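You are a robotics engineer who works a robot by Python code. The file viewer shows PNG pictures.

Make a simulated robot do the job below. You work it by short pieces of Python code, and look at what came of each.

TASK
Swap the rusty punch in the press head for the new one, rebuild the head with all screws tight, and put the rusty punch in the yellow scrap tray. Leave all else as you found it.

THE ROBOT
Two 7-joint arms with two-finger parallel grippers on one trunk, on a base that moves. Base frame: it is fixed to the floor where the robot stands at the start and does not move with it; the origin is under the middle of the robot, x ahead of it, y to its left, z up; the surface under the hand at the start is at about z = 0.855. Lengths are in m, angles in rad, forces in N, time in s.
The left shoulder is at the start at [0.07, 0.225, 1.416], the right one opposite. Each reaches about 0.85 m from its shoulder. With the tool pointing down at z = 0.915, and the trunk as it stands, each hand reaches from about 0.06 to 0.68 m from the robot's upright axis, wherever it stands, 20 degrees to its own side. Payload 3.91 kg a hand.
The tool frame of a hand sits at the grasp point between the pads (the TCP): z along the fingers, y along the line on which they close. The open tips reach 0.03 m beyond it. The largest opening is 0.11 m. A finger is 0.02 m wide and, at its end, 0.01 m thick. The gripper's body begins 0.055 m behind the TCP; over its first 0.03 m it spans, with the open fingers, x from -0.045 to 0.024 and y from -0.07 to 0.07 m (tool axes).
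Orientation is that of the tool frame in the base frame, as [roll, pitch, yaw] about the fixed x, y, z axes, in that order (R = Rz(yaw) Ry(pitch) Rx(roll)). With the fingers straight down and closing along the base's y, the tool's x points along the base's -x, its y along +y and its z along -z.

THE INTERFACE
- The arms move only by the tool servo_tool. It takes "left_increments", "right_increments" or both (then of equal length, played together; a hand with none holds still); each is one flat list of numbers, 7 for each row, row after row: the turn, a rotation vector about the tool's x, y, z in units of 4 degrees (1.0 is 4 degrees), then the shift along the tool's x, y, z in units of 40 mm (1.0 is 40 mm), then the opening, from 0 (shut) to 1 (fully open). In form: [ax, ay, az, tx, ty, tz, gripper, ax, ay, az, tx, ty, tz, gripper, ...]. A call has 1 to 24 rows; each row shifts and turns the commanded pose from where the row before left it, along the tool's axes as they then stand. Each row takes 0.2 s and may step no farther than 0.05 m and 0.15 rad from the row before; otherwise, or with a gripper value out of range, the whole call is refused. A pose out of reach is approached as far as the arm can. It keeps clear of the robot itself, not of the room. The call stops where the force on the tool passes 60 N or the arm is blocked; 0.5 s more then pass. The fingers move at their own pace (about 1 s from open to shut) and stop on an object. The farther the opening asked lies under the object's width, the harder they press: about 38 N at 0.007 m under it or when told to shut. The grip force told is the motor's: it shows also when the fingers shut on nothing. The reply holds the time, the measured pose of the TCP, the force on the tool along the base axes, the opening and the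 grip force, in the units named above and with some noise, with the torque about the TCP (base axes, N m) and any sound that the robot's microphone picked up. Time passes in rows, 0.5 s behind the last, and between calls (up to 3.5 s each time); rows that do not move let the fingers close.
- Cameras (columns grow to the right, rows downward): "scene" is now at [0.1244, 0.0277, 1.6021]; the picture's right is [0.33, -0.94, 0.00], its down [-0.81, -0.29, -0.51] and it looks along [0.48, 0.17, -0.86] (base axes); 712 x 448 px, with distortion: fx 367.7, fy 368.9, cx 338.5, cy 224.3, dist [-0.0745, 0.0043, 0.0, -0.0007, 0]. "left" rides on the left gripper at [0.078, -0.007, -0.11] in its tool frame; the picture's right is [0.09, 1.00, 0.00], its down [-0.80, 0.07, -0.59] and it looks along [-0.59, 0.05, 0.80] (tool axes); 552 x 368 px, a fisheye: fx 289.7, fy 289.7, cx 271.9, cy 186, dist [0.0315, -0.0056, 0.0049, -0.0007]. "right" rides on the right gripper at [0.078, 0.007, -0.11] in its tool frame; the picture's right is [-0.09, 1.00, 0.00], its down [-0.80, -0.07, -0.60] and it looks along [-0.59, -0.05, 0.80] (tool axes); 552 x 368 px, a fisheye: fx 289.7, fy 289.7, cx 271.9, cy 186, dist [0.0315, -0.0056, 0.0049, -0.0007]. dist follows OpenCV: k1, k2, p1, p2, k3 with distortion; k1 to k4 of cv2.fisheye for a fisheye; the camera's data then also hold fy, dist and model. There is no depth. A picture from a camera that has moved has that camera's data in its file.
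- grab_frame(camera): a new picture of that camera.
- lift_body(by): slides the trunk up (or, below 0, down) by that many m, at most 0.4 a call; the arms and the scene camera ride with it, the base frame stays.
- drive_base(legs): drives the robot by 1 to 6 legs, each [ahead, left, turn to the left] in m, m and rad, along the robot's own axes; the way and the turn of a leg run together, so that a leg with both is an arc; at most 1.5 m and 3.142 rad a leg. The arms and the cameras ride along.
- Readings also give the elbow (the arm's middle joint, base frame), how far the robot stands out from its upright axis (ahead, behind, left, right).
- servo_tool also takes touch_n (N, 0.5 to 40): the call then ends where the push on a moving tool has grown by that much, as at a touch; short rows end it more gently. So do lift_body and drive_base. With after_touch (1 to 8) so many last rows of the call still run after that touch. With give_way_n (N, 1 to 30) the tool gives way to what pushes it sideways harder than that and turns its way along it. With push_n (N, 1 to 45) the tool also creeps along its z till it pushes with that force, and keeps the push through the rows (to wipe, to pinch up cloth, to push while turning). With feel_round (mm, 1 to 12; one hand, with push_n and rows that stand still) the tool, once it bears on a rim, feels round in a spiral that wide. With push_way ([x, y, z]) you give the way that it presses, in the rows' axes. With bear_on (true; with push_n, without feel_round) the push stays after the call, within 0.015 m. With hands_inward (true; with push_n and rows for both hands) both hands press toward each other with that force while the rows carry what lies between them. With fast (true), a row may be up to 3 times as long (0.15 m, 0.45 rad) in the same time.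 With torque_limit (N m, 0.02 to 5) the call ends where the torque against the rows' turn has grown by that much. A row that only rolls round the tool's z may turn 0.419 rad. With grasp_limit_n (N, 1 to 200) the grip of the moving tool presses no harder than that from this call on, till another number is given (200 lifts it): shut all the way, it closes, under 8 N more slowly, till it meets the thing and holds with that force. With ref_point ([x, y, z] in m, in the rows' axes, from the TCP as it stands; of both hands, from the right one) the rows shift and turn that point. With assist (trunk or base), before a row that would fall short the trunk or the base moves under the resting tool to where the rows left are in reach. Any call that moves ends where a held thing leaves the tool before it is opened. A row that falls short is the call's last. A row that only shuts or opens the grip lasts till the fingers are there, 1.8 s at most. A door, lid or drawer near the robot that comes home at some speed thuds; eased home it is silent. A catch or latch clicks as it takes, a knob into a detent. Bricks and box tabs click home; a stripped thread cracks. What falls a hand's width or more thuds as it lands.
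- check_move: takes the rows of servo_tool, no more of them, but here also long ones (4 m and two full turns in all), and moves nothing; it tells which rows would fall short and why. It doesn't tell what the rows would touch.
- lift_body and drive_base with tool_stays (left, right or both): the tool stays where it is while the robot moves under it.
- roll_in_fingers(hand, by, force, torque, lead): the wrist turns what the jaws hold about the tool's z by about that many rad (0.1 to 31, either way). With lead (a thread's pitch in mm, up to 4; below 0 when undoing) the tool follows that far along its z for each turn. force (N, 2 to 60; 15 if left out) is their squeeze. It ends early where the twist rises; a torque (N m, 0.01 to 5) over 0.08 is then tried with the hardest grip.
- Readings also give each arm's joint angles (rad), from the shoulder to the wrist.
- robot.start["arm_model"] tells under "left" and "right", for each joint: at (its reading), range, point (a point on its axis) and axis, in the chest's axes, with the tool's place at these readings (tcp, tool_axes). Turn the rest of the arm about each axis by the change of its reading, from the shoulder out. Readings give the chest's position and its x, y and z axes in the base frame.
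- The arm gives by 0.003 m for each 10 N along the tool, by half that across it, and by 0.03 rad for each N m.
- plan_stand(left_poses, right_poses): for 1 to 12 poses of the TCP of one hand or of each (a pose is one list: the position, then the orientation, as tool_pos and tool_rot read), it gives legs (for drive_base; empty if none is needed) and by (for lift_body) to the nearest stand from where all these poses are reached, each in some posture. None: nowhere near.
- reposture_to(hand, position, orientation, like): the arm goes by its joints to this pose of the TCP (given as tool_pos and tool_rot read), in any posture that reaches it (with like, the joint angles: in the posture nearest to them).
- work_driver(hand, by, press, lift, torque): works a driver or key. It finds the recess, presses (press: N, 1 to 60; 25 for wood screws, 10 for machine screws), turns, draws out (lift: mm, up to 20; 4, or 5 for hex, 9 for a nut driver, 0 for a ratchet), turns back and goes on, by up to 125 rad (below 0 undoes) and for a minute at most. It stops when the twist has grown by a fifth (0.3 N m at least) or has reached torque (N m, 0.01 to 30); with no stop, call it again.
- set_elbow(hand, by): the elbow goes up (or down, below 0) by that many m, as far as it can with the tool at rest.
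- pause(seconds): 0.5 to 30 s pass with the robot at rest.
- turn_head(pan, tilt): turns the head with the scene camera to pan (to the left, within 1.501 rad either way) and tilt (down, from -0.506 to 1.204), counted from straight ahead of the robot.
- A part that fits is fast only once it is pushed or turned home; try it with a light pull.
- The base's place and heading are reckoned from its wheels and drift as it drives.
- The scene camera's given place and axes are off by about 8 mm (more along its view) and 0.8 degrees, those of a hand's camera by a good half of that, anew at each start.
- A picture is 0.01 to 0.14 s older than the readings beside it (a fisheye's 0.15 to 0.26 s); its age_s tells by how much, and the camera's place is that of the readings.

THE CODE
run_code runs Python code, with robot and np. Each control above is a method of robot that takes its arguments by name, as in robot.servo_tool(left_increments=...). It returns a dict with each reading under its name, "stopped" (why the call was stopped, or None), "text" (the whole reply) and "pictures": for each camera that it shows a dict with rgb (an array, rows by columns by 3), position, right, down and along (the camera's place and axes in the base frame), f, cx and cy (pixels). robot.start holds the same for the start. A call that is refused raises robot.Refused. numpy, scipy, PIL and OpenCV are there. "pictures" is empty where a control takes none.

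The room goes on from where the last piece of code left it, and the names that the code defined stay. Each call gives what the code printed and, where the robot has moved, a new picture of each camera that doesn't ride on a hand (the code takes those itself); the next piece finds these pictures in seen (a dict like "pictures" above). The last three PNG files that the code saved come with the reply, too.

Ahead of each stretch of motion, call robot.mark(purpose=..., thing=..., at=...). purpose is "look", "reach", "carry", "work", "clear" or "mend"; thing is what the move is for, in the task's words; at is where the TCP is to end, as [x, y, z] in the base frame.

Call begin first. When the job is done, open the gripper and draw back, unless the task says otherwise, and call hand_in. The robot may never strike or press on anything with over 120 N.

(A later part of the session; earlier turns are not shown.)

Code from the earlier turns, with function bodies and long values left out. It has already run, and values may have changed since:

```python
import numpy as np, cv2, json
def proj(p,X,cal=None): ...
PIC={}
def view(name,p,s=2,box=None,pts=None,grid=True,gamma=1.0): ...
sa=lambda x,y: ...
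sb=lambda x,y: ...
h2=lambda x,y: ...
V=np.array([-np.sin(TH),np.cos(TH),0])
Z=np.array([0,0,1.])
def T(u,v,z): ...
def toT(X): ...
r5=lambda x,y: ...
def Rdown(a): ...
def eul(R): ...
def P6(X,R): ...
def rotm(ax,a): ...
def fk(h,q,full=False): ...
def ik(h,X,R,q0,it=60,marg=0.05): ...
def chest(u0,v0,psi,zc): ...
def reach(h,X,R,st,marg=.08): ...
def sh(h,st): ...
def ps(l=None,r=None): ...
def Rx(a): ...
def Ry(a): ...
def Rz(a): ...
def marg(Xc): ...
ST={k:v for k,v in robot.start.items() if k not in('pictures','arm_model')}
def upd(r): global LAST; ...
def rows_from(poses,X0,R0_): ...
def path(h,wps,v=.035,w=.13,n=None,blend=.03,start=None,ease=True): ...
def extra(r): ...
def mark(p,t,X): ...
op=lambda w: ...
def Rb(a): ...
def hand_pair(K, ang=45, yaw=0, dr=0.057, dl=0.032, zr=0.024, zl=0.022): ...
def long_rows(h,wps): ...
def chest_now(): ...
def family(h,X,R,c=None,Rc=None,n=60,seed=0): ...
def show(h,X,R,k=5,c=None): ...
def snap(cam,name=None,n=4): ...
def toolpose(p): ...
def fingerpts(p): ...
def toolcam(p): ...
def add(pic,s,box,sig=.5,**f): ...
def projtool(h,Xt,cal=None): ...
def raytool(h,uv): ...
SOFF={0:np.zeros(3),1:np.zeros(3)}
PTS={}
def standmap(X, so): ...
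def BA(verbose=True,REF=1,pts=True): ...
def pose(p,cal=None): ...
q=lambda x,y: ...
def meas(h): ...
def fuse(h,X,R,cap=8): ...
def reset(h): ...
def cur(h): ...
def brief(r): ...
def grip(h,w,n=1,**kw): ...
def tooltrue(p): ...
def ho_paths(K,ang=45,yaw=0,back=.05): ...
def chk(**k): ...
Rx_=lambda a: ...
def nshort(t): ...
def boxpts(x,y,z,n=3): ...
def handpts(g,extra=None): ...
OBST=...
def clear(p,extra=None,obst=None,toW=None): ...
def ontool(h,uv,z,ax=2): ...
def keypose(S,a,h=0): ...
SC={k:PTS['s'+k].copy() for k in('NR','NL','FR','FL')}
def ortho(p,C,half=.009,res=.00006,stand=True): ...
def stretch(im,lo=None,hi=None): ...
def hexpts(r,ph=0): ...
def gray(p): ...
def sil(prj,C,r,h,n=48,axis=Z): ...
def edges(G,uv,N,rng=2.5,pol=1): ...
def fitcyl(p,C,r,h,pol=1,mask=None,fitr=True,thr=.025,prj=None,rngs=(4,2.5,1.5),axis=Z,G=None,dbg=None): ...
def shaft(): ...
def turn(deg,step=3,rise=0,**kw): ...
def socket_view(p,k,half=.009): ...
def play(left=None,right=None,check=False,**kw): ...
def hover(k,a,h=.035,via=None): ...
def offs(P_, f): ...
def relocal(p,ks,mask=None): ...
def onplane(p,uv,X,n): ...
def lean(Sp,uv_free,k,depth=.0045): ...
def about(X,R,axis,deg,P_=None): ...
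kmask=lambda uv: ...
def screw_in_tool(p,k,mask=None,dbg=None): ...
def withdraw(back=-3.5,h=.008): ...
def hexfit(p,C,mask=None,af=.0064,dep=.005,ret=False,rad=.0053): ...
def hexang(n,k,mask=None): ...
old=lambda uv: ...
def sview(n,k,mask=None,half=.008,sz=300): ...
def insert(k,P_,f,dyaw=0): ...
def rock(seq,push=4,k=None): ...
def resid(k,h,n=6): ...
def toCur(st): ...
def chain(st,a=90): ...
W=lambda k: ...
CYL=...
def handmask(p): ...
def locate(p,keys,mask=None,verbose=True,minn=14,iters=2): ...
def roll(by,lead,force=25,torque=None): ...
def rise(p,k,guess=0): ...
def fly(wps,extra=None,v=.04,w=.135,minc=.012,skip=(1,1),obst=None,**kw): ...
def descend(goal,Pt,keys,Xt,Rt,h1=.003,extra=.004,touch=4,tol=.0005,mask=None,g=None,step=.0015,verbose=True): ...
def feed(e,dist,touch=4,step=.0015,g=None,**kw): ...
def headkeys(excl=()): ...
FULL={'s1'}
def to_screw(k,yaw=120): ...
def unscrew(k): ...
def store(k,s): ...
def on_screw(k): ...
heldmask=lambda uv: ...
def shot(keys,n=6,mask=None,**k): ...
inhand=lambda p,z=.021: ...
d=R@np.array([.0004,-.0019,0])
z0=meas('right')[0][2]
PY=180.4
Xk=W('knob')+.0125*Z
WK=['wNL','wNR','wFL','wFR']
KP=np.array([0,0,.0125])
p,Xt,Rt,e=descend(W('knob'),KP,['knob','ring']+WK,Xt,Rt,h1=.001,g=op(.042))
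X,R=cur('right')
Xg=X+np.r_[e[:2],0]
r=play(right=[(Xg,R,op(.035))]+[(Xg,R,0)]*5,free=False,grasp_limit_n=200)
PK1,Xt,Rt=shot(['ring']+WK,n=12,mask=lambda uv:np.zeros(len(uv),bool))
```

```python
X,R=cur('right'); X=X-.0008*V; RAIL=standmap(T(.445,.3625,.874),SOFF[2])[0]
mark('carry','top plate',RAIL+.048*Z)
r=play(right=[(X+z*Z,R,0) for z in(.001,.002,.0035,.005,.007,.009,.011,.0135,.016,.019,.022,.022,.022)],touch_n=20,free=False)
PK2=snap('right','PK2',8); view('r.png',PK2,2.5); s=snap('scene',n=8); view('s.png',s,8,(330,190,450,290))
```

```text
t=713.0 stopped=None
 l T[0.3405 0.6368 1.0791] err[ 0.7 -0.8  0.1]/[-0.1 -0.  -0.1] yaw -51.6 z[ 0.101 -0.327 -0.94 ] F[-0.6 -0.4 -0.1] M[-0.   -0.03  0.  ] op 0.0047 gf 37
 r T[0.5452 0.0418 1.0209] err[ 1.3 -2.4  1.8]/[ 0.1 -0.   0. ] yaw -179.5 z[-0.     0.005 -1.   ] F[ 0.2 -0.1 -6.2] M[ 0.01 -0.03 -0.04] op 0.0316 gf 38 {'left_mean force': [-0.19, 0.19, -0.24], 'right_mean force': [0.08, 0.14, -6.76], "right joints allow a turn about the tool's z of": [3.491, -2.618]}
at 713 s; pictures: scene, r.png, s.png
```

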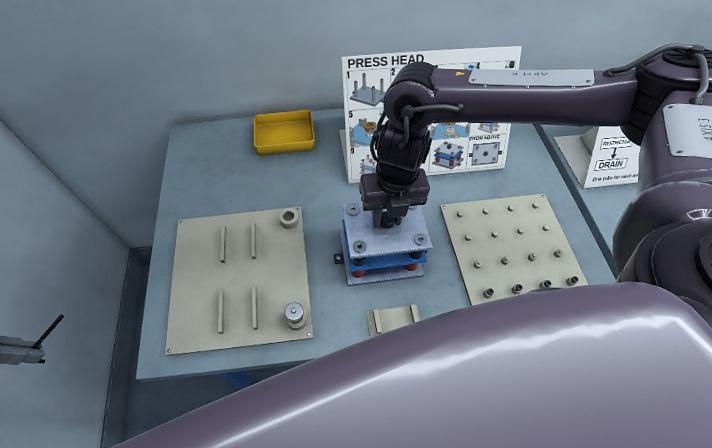

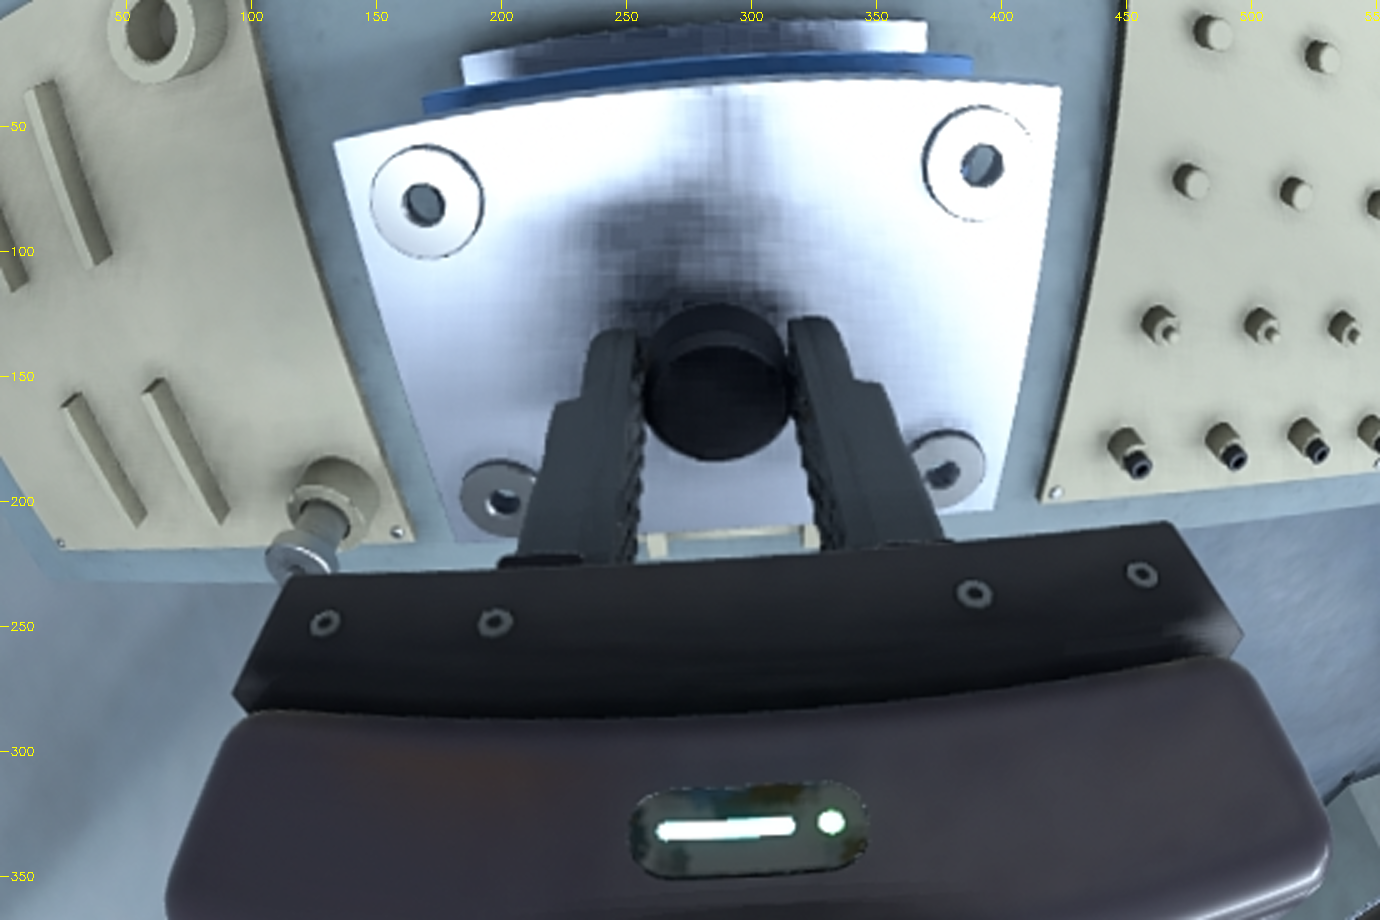

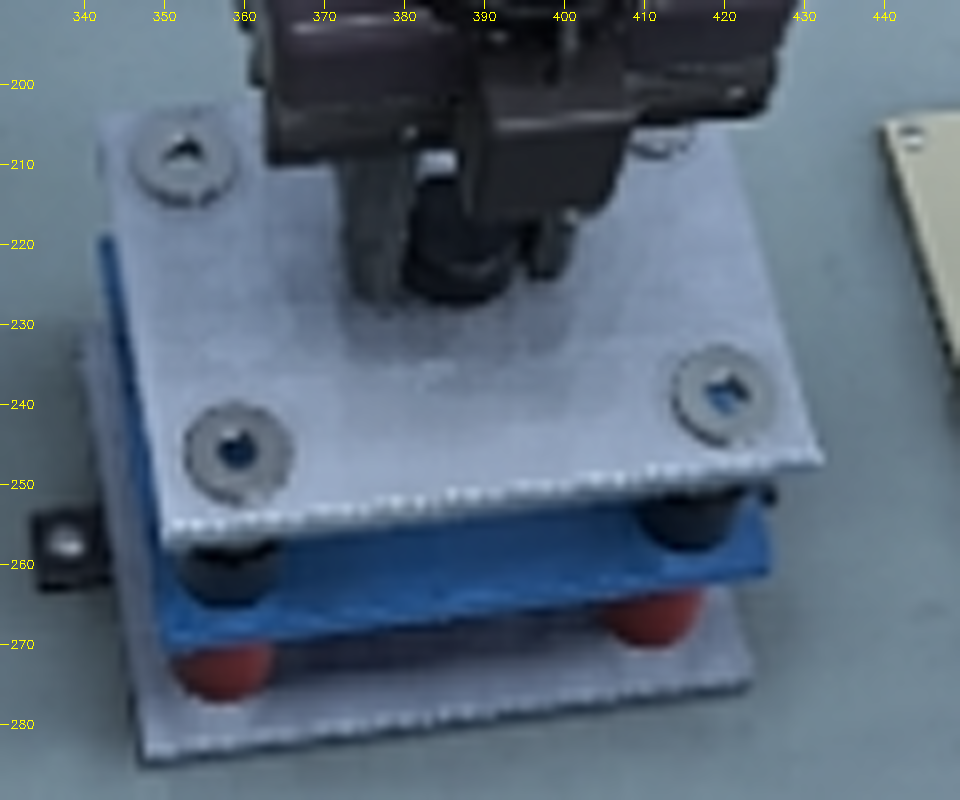

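```python
PLATE=boxpts((-.062,.062),(-.08,.08),(.04,.048),5)
X,R=cur('right'); Xh=RAIL+.06*Z
OB2=dict(OBST); OB2.pop('knob'); OB2['head']=((.477,.611),(-.04,.131),(.85,.958))
r=fly([(X+.014*Z,R,0),(np.r_[Xh[:2],X[2]+.014],R,0),(Xh,)],PLATE,v=.026,obst=OB2,skip=(1,0))
print(brief(r),ST['right_joint angles'])
p=snap('right','PK3',8); view('r.png',p,2.5,pts=proj(p,np.array([W(k) for k in PTS]))); S60=snap('scene','S60',12); view('s.png',S60,5,(200,190,450,350))
```

```text
t=717.5 stopped=None
 l T[0.3393 0.6384 1.0794] err[-0.6  0.7  0.4]/[-0.1 -0.  -0.1] yaw -51.6 z[ 0.101 -0.327 -0.94 ] F[ 0.1 -0.4 -0.1] M[-0.03 -0.03 -0.02] op 0.0047 gf 38
 r T[0.4467 0.3595 0.9364] err[ 0.  -0.   1.6]/[ 0.1 -0.   0. ] yaw -179.5 z[-0.     0.005 -1.   ] F[ 0.3  0.5 -6.2] M[ 0.03 -0.   -0.01] op 0.0316 gf 38 [1.278, -0.068, -1.963, 1.194, -1.114, -0.145, 0.01]
at 717 s; pictures: scene, r.png, s.png
```

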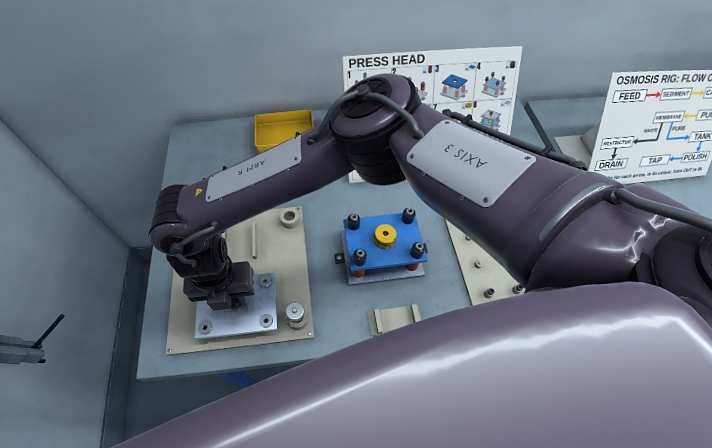

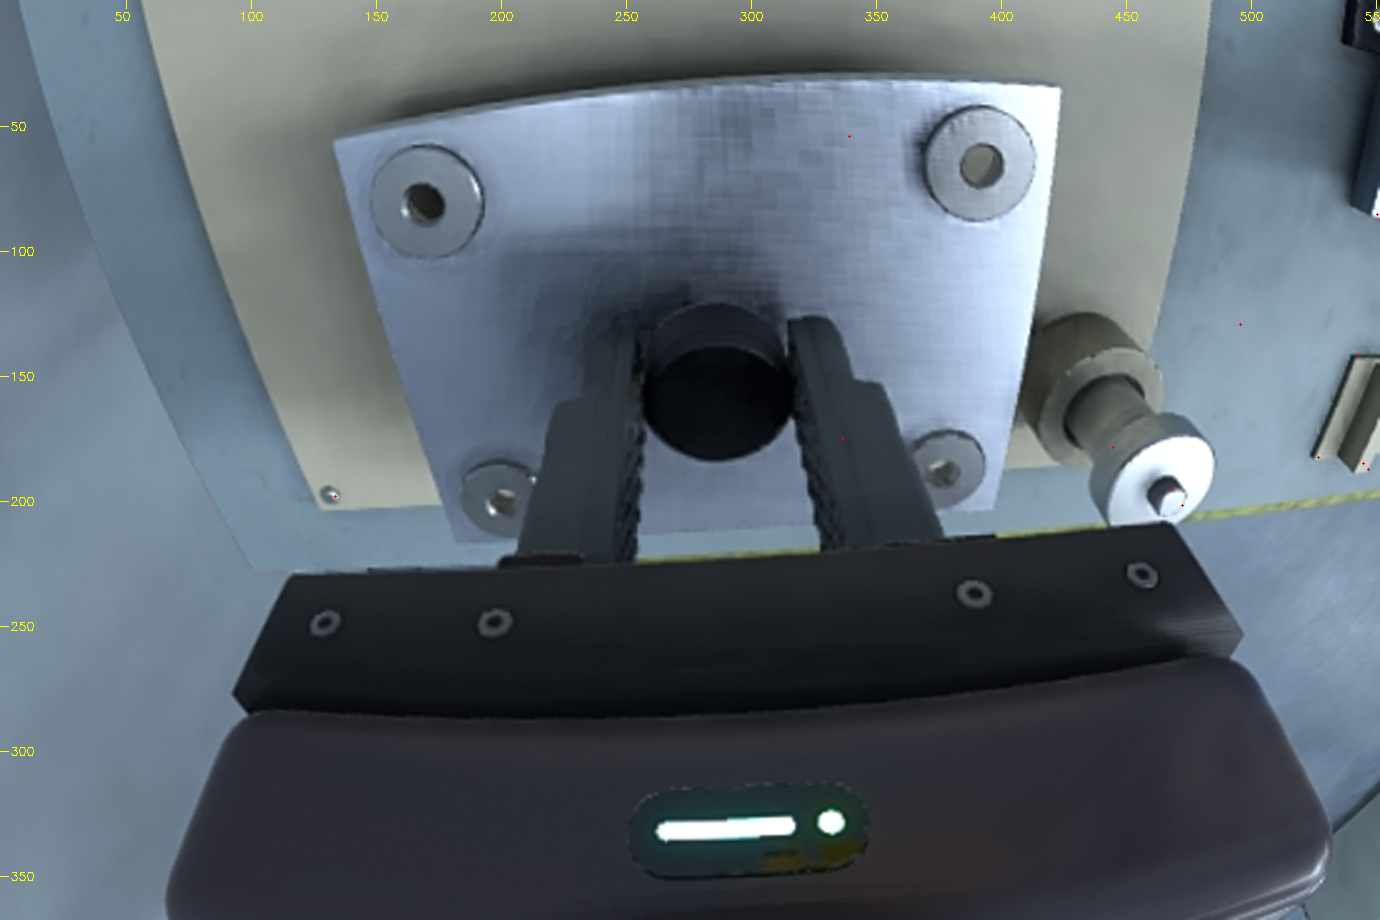

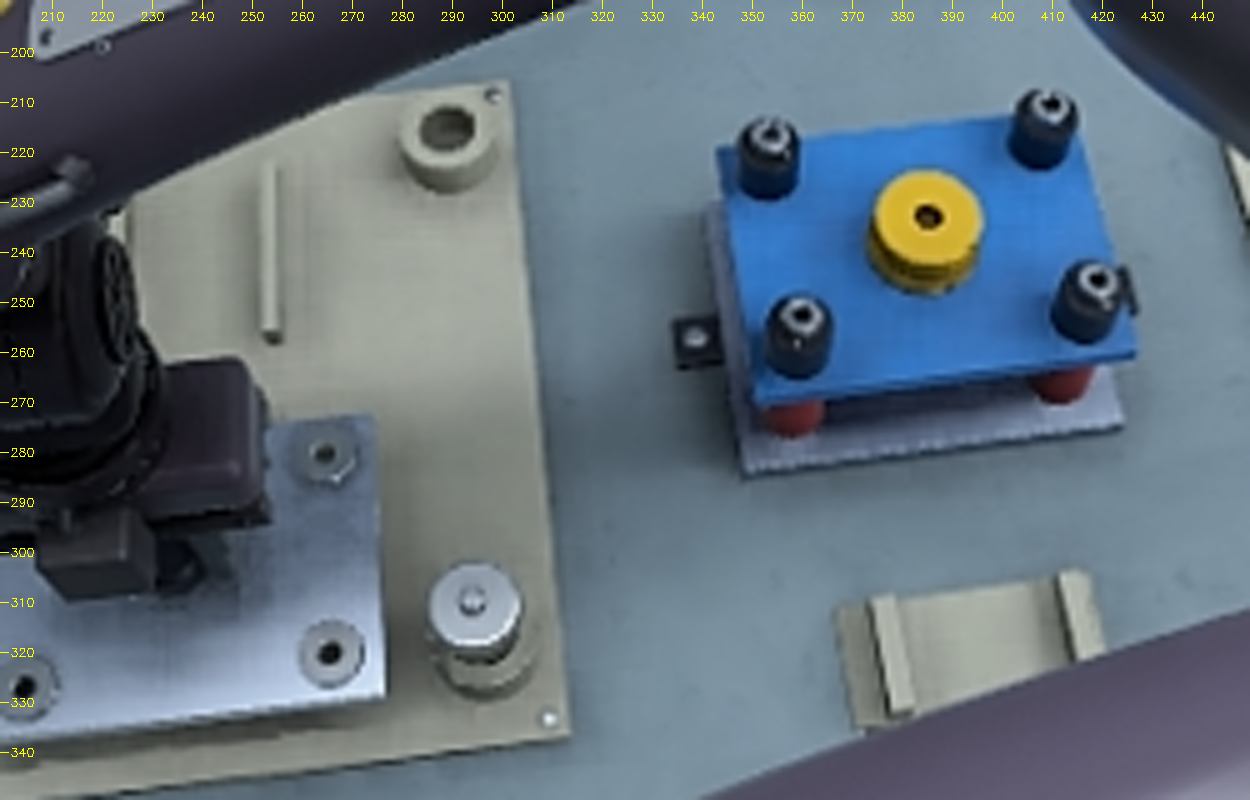

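```python
X,R=cur('right')
r=play(right=[(X-z*Z,R,0) for z in(.003,.006,.009,.011,.0125,.014,.015,.016,.017,.018,.019,.02,.021)],touch_n=7,free=False)
PK4=snap('right','PK4',12); PK4_cmd=cur('right'); view('r.png',PK4,2.5); S61=snap('scene','S61',16); view('s.png',S61,12,(335,200,435,290),gamma=.8)
```

```text
t=719.5 stopped=stopped in row 7 (right hand): the force on the tool changed by as much as was asked; the commanded pose now lies on the row's line, as far along as the tool got
 l T[0.3394 0.6384 1.0792] err[-0.5  0.8  0.2]/[-0.1  0.   0. ] yaw -51.5 z[ 0.1   -0.327 -0.94 ] F[0.4 0.6 0. ] M[-0.01 -0.03 -0.02] op 0.0047 gf 38
 r T[0.4483 0.359  0.9238] err[ 1.7 -0.5 10. ]/[ 0. -0.  0.] yaw -179.5 z[-0.     0.004 -1.   ] F[-0.2  0.2 -6.9] M[ 0.02 -0.01 -0.02] op 0.0316 gf 38 {"right joints allow a turn about the tool's z of": [4.014, -3.491], 'stopped in row 7 (right hand)': "the force on the tool changed by as much as was asked; the commanded pose now lies on the row's line, as far along as the tool got"}
at 719 s; pictures: scene, r.png, s.png
```

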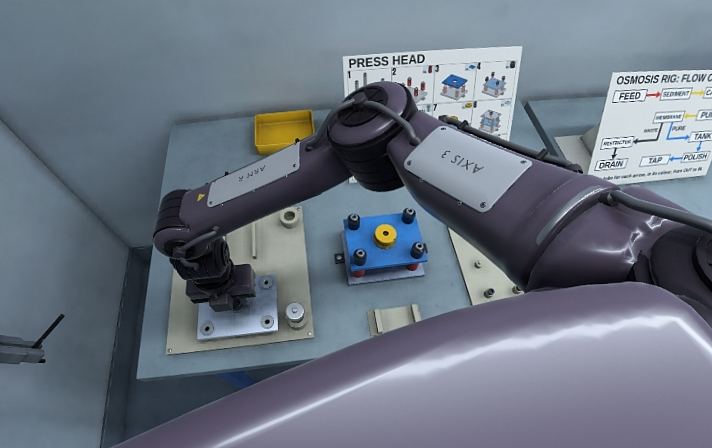

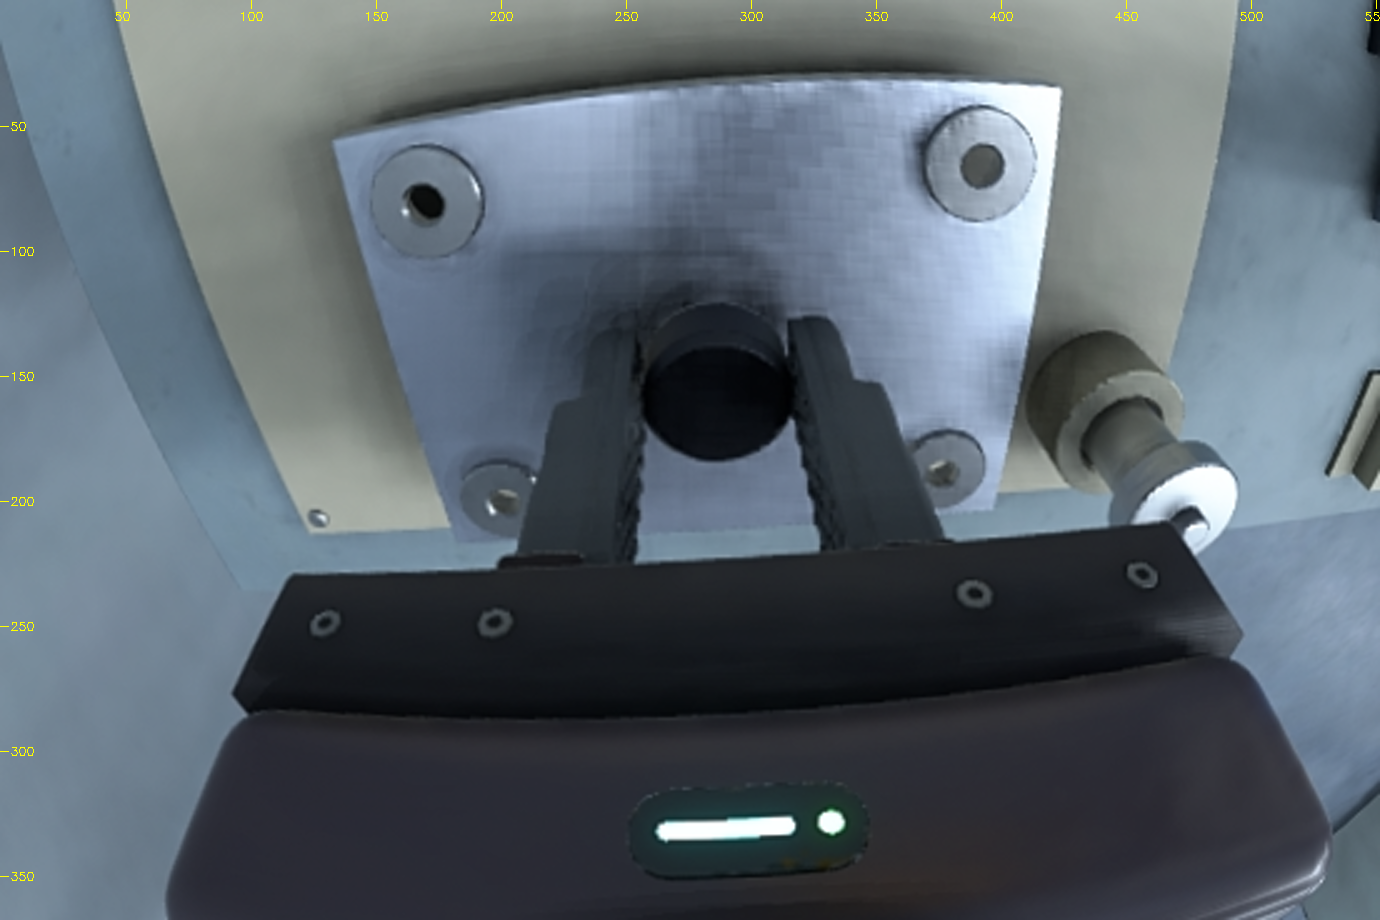

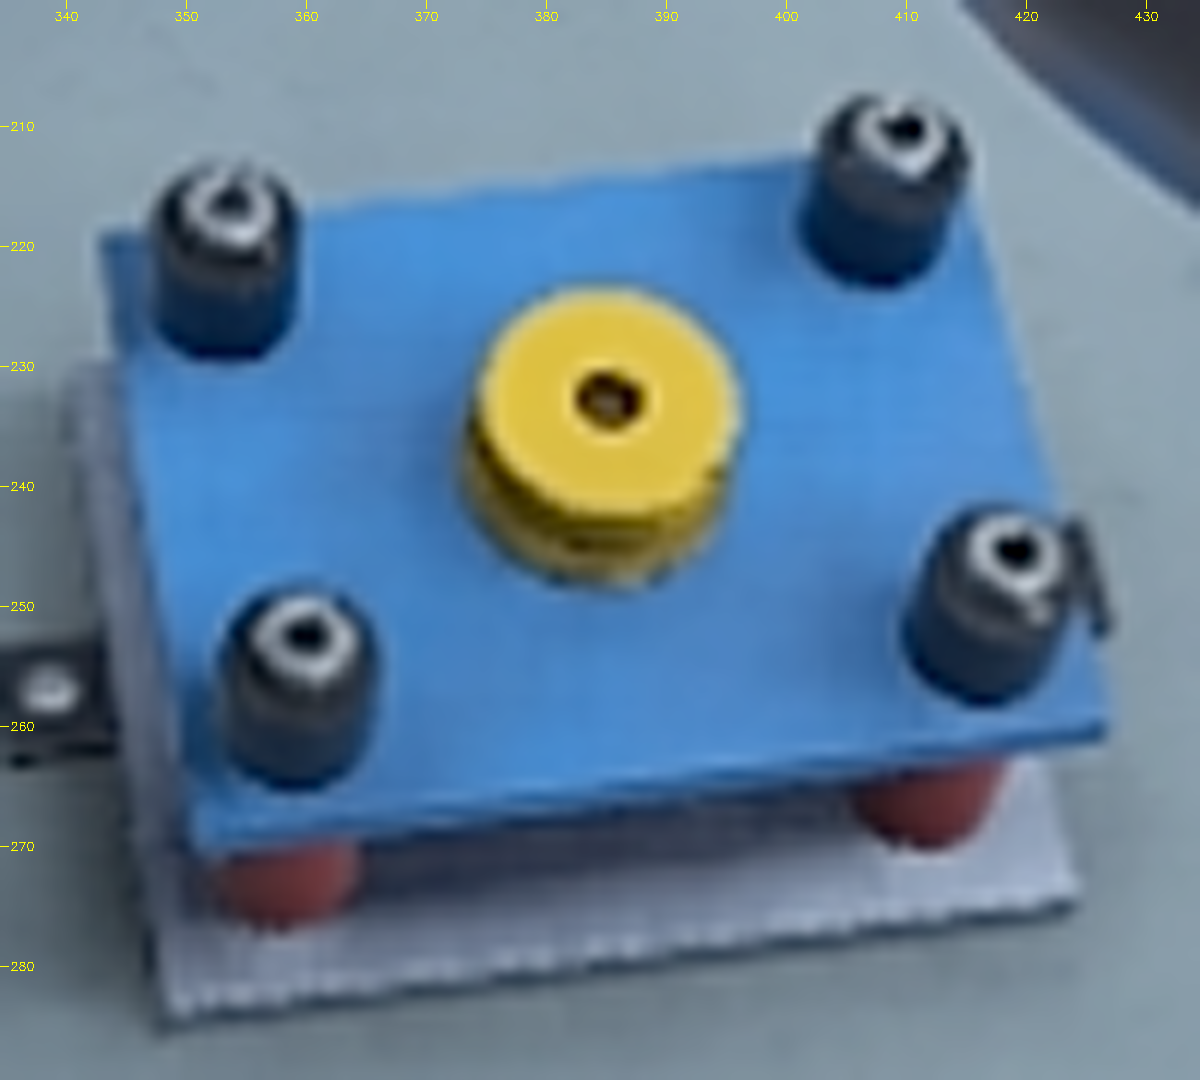

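```python
print(OBST)
print({k:toT(v).round(4).tolist() for k,v in PTS.items()})
print(CYL)
```

```text
{'head': ((0.477, 0.611), (-0.04, 0.131), (0.85, 0.968)), 'knob': ((0.529, 0.559), (0.032, 0.062), (0.95, 0.984)), 'newp': ((0.395, 0.431), (0.225, 0.262), (0.85, 0.93)), 'table': ((0.33, 1.1), (-0.5, 0.6), (0.8, 0.868)), 'board': ((0.76, 0.9), (-0.35, 0.12), (0.85, 1.15)), 'ring': ((0.63, 0.67), (0.227, 0.266), (0.85, 0.882))}
{'bFL': [0.61, 0.13, 0.8597], 'bNL': [0.477, 0.1288, 0.8612], 'bNR': [0.4794, -0.0397, 0.8611], 'kFR': [0.4162, -0.0104, 0.8529], 'kL': [0.3753, 0.091, 0.8724], 'kS': [0.4086, -0.0001, 0.872], 'knob': [0.5443, 0.0459, 0.9838], 'mLFL': [0.6793, 0.5076, 0.8586], 'mLFR': [0.6831, 0.2249, 0.8586], 'mLNR': [0.3801, 0.2205, 0.8587], 'mRFL': [0.648, -0.1301, 0.8586], 'mRNL': [0.3853, -0.134, 0.8588], 'mRNR': [0.3887, -0.3986, 0.8586], 'pNL': [0.4842, 0.1246, 0.9575], 'pNR': [0.4864, -0.0347, 0.9572], 'ring': [0.6507, 0.246, 0.8817], 's1': [0.4174, -0.1657, 0.873], 's2': [0.4184, -0.2313, 0.873], 's3': [0.4195, -0.2973, 0.8729], 's4': [0.4203, -0.3633, 0.8727], 'sFL': [0.5852, 0.1061, 0.9691], 'sFR': [0.5869, -0.0133, 0.9691], 'sNL': [0.5016, 0.1049, 0.9688], 'sNR': [0.5033, -0.0146, 0.9689], 'tabL': [0.5428, 0.1421, 0.8587], 'rr1': [0.4137, -0.0038, 0.869], 'rr2': [0.4142, 0.0057, 0.8668], 'rr3': [0.367, -0.0039, 0.8635], 'rr4': [0.3542, 0.0324, 0.7066], 'kFL': [0.415, 0.0988, 0.8524], 'kNL': [0.3641, 0.0977, 0.8528], 'kNR': [0.3654, -0.0112, 0.8541], 'rl1': [0.366, 0.0749, 0.8658], 'tabR': [0.5458, -0.051, 0.858], 'newp': [0.4116, 0.243, 0.9259], 'pFR': [0.602, -0.0314, 0.9633], 'ptop': [0.4117, 0.2424, 0.9191], 'rF1': [0.5603, 0.3289, 0.8742], 'rF2': [0.6487, 0.3297, 0.8723], 'rN1': [0.4009, 0.3265, 0.8742], 'rN2': [0.4892, 0.3281, 0.8736], 'mLNL':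 [0.3766, 0.5034, 0.8586], 'hs1': [0.4174, -0.1657, 0.881], 'hs2': [0.4184, -0.2313, 0.881], 'hs3': [0.4195, -0.2973, 0.8809], 'hs4': [0.4203, -0.3633, 0.8807], 'wNR': [0.5033, -0.0146, 0.9609], 'wNL': [0.5016, 0.1049, 0.9608], 'wFR': [0.5869, -0.0133, 0.9611], 'wFL': [0.5852, 0.1061, 0.9611]}
{'sNL': (0.0064, 0.008, 1), 'sNR': (0.0064, 0.008, 1), 'sFL': (0.0064, 0.008, 1), 'sFR': (0.0064, 0.008, 1), 'knob': (0.0155, 0.014, 1), 'ring': (0.0126, 0, 1), 's1': (0.0045, 0, 1), 's2': (0.0045, 0, 1), 's3': (0.0045, 0, 1), 's4': (0.0045, 0, 1), 'hs1': (0.0064, 0.008, 1), 'hs2': (0.0064, 0.008, 1), 'hs3': (0.0064, 0.008, 1), 'hs4': (0.0064, 0.008, 1), 'wNL': (0.0045, 0, 1), 'wNR': (0.0045, 0, 1), 'wFL': (0.0045, 0, 1), 'wFR': (0.0045, 0, 1)}
at 719 s; pictures: none, as the robot has not moved
```

```python
p=snap('scene','S70',4); view('a.png',p,2)
p=snap('right','R70',4); view('b.png',p,2)
print(brief(ST))
```

```text
t=719.5 stopped=stopped in row 7 (right hand): the force on the tool changed by as much as was asked; the commanded pose now lies on the row's line, as far along as the tool got
 l T[0.3394 0.6384 1.0792] err[-0.5  0.8  0.2]/[-0.1  0.   0. ] yaw -51.5 z[ 0.1   -0.327 -0.94 ] F[0.4 0.6 0. ] M[-0.01 -0.03 -0.02] op 0.0047 gf 38
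 r T[0.4483 0.359  0.9238] err[ 1.7 -0.5  0. ]/[ 0. -0.  0.] yaw -179.5 z[-0.     0.004 -1.   ] F[-0.2  0.2 -6.9] M[ 0.02 -0.01 -0.02] op 0.0316 gf 38
at 719 s; pictures: a.png, b.png
```

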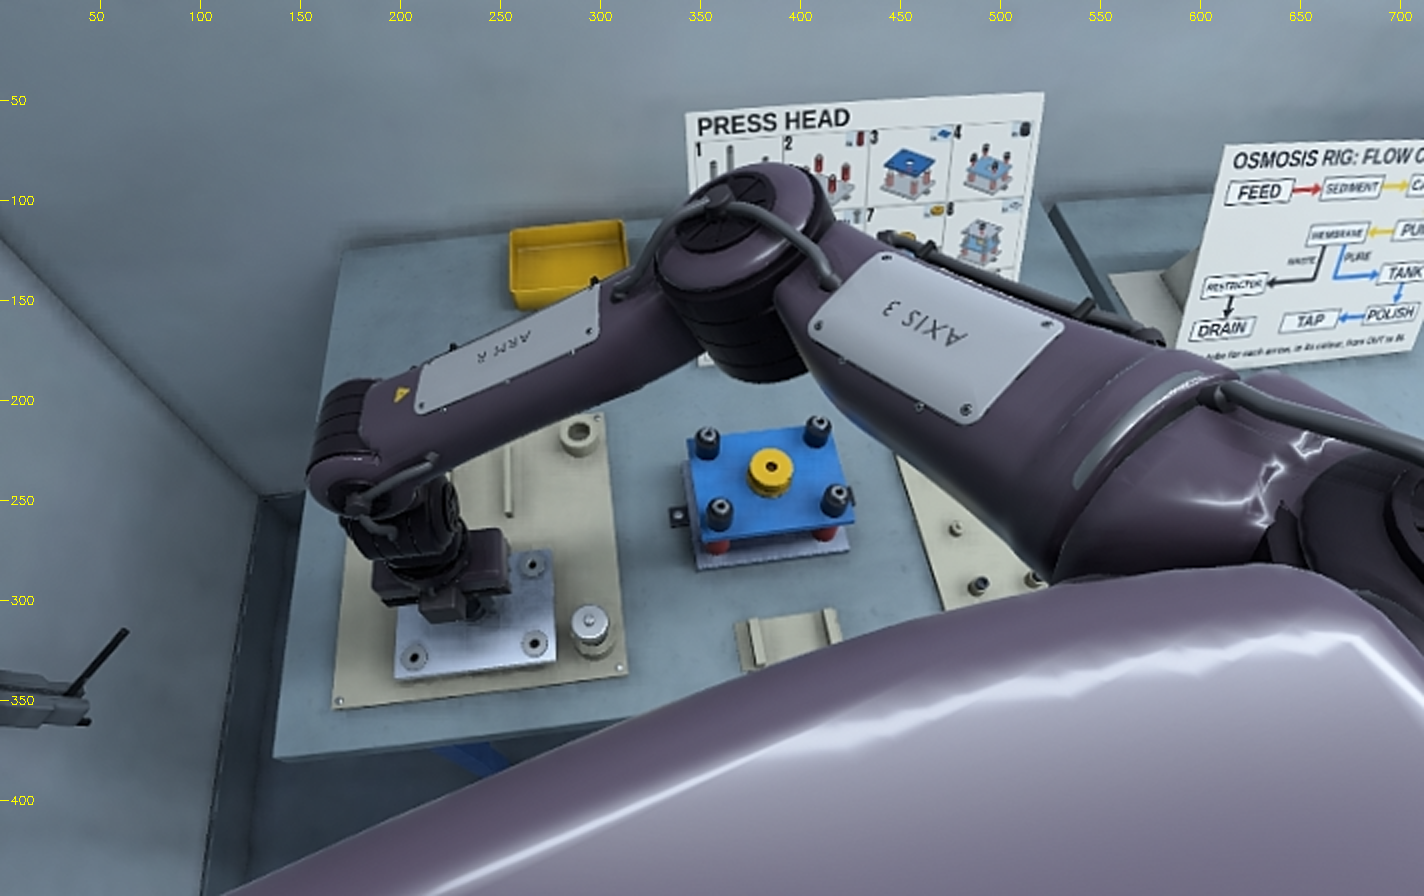

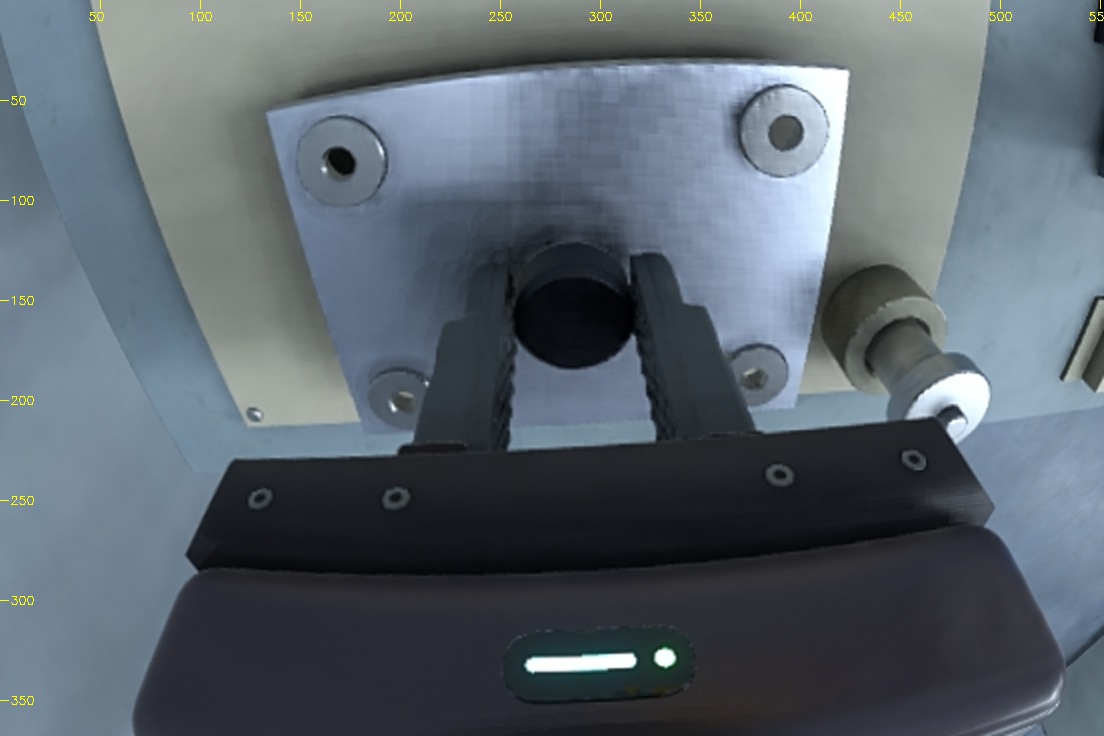

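```python
print([(k,p['cam'],p.get('stand')) for k,p in PIC.items() if p['cam']=='scene'])
p=PIC['S61']; view('a.png',p,6,(320,30,540,190),grid=False)
view('b.png',PIC['S70'],10,(330,200,440,295))
```

```text
[('S0', 'scene', 0), ('S1', 'scene', 1), ('S2', 'scene', 1), ('S3', 'scene', 1), ('S6', 'scene', 1), ('S9', 'scene', 1), ('S30', 'scene', 1), ('S31', 'scene', 1), ('S32', 'scene', 1), ('S51', 'scene', 1), ('S52', 'scene', 2), ('S60', 'scene', 2), ('S61', 'scene', 2), ('S70', 'scene', 2)]
at 719 s; pictures: a.png, b.png
```

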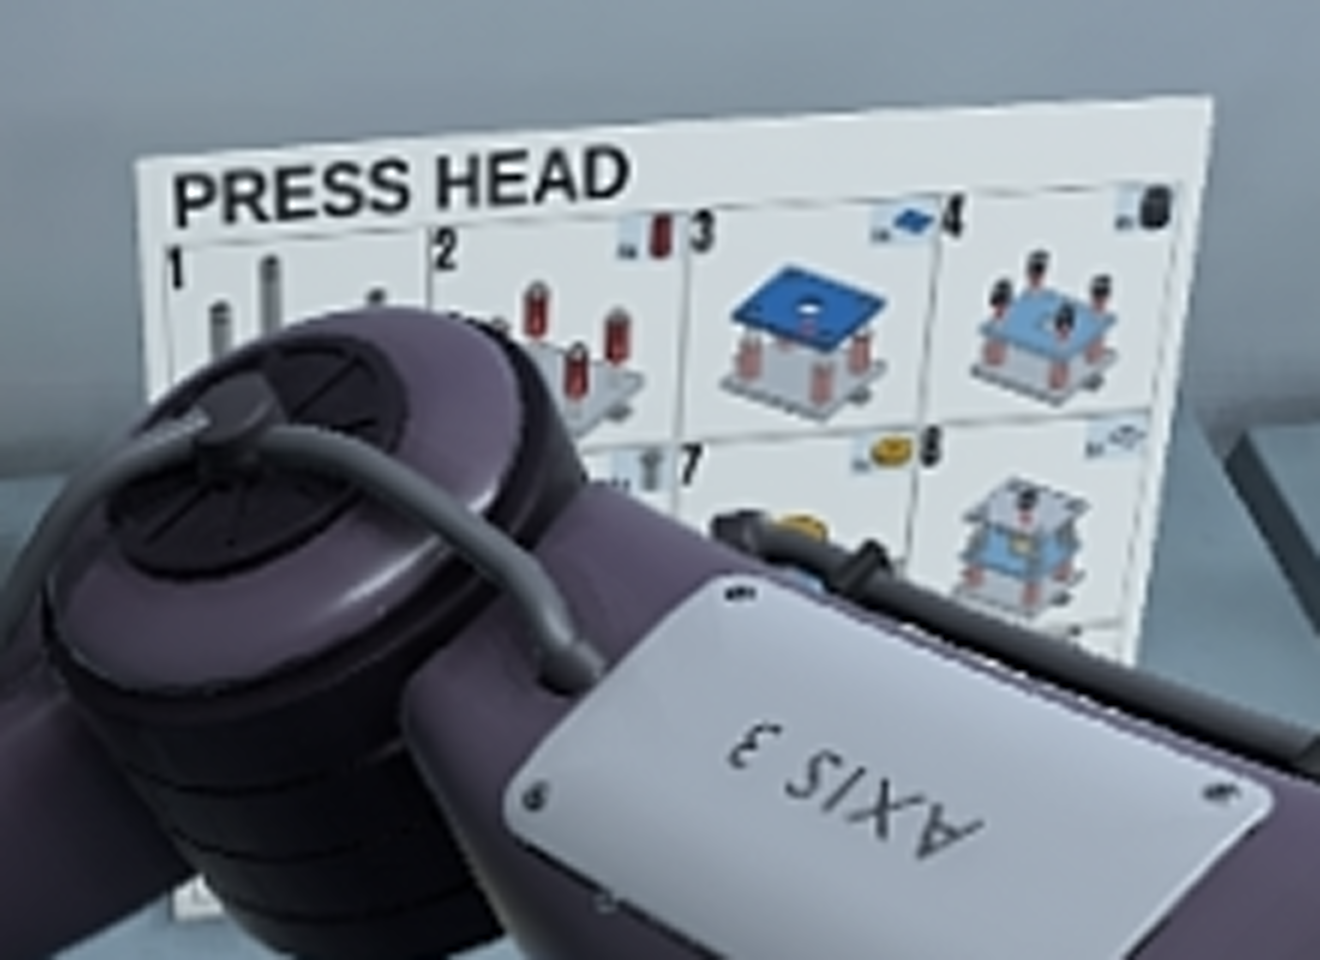

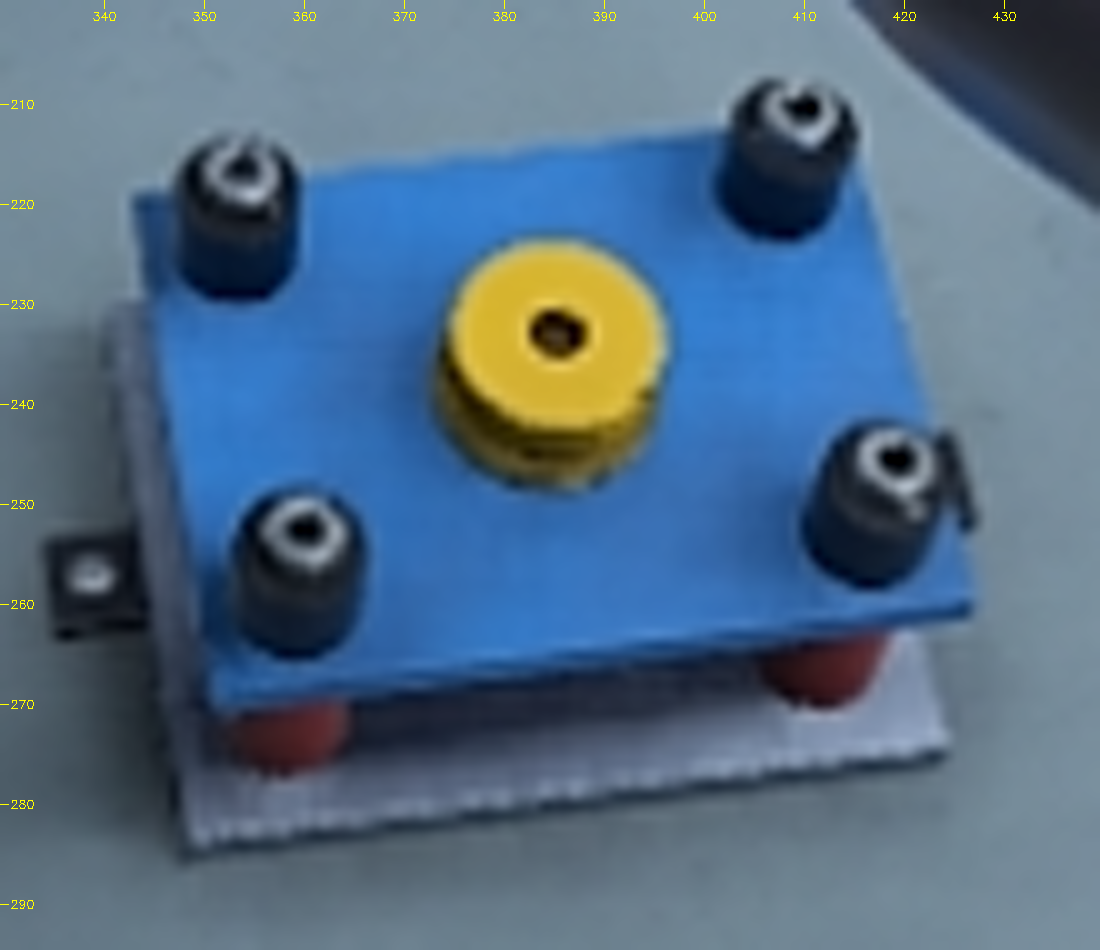

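```python
p=PIC['S1']; view('a.png',p,2)
p=PIC['S52']; view('b.png',p,2)
p=PIC['S52']; view('c.png',p,6,(330,35,540,195),grid=False)
```

```text
at 719 s; pictures: a.png, b.png, c.png
```

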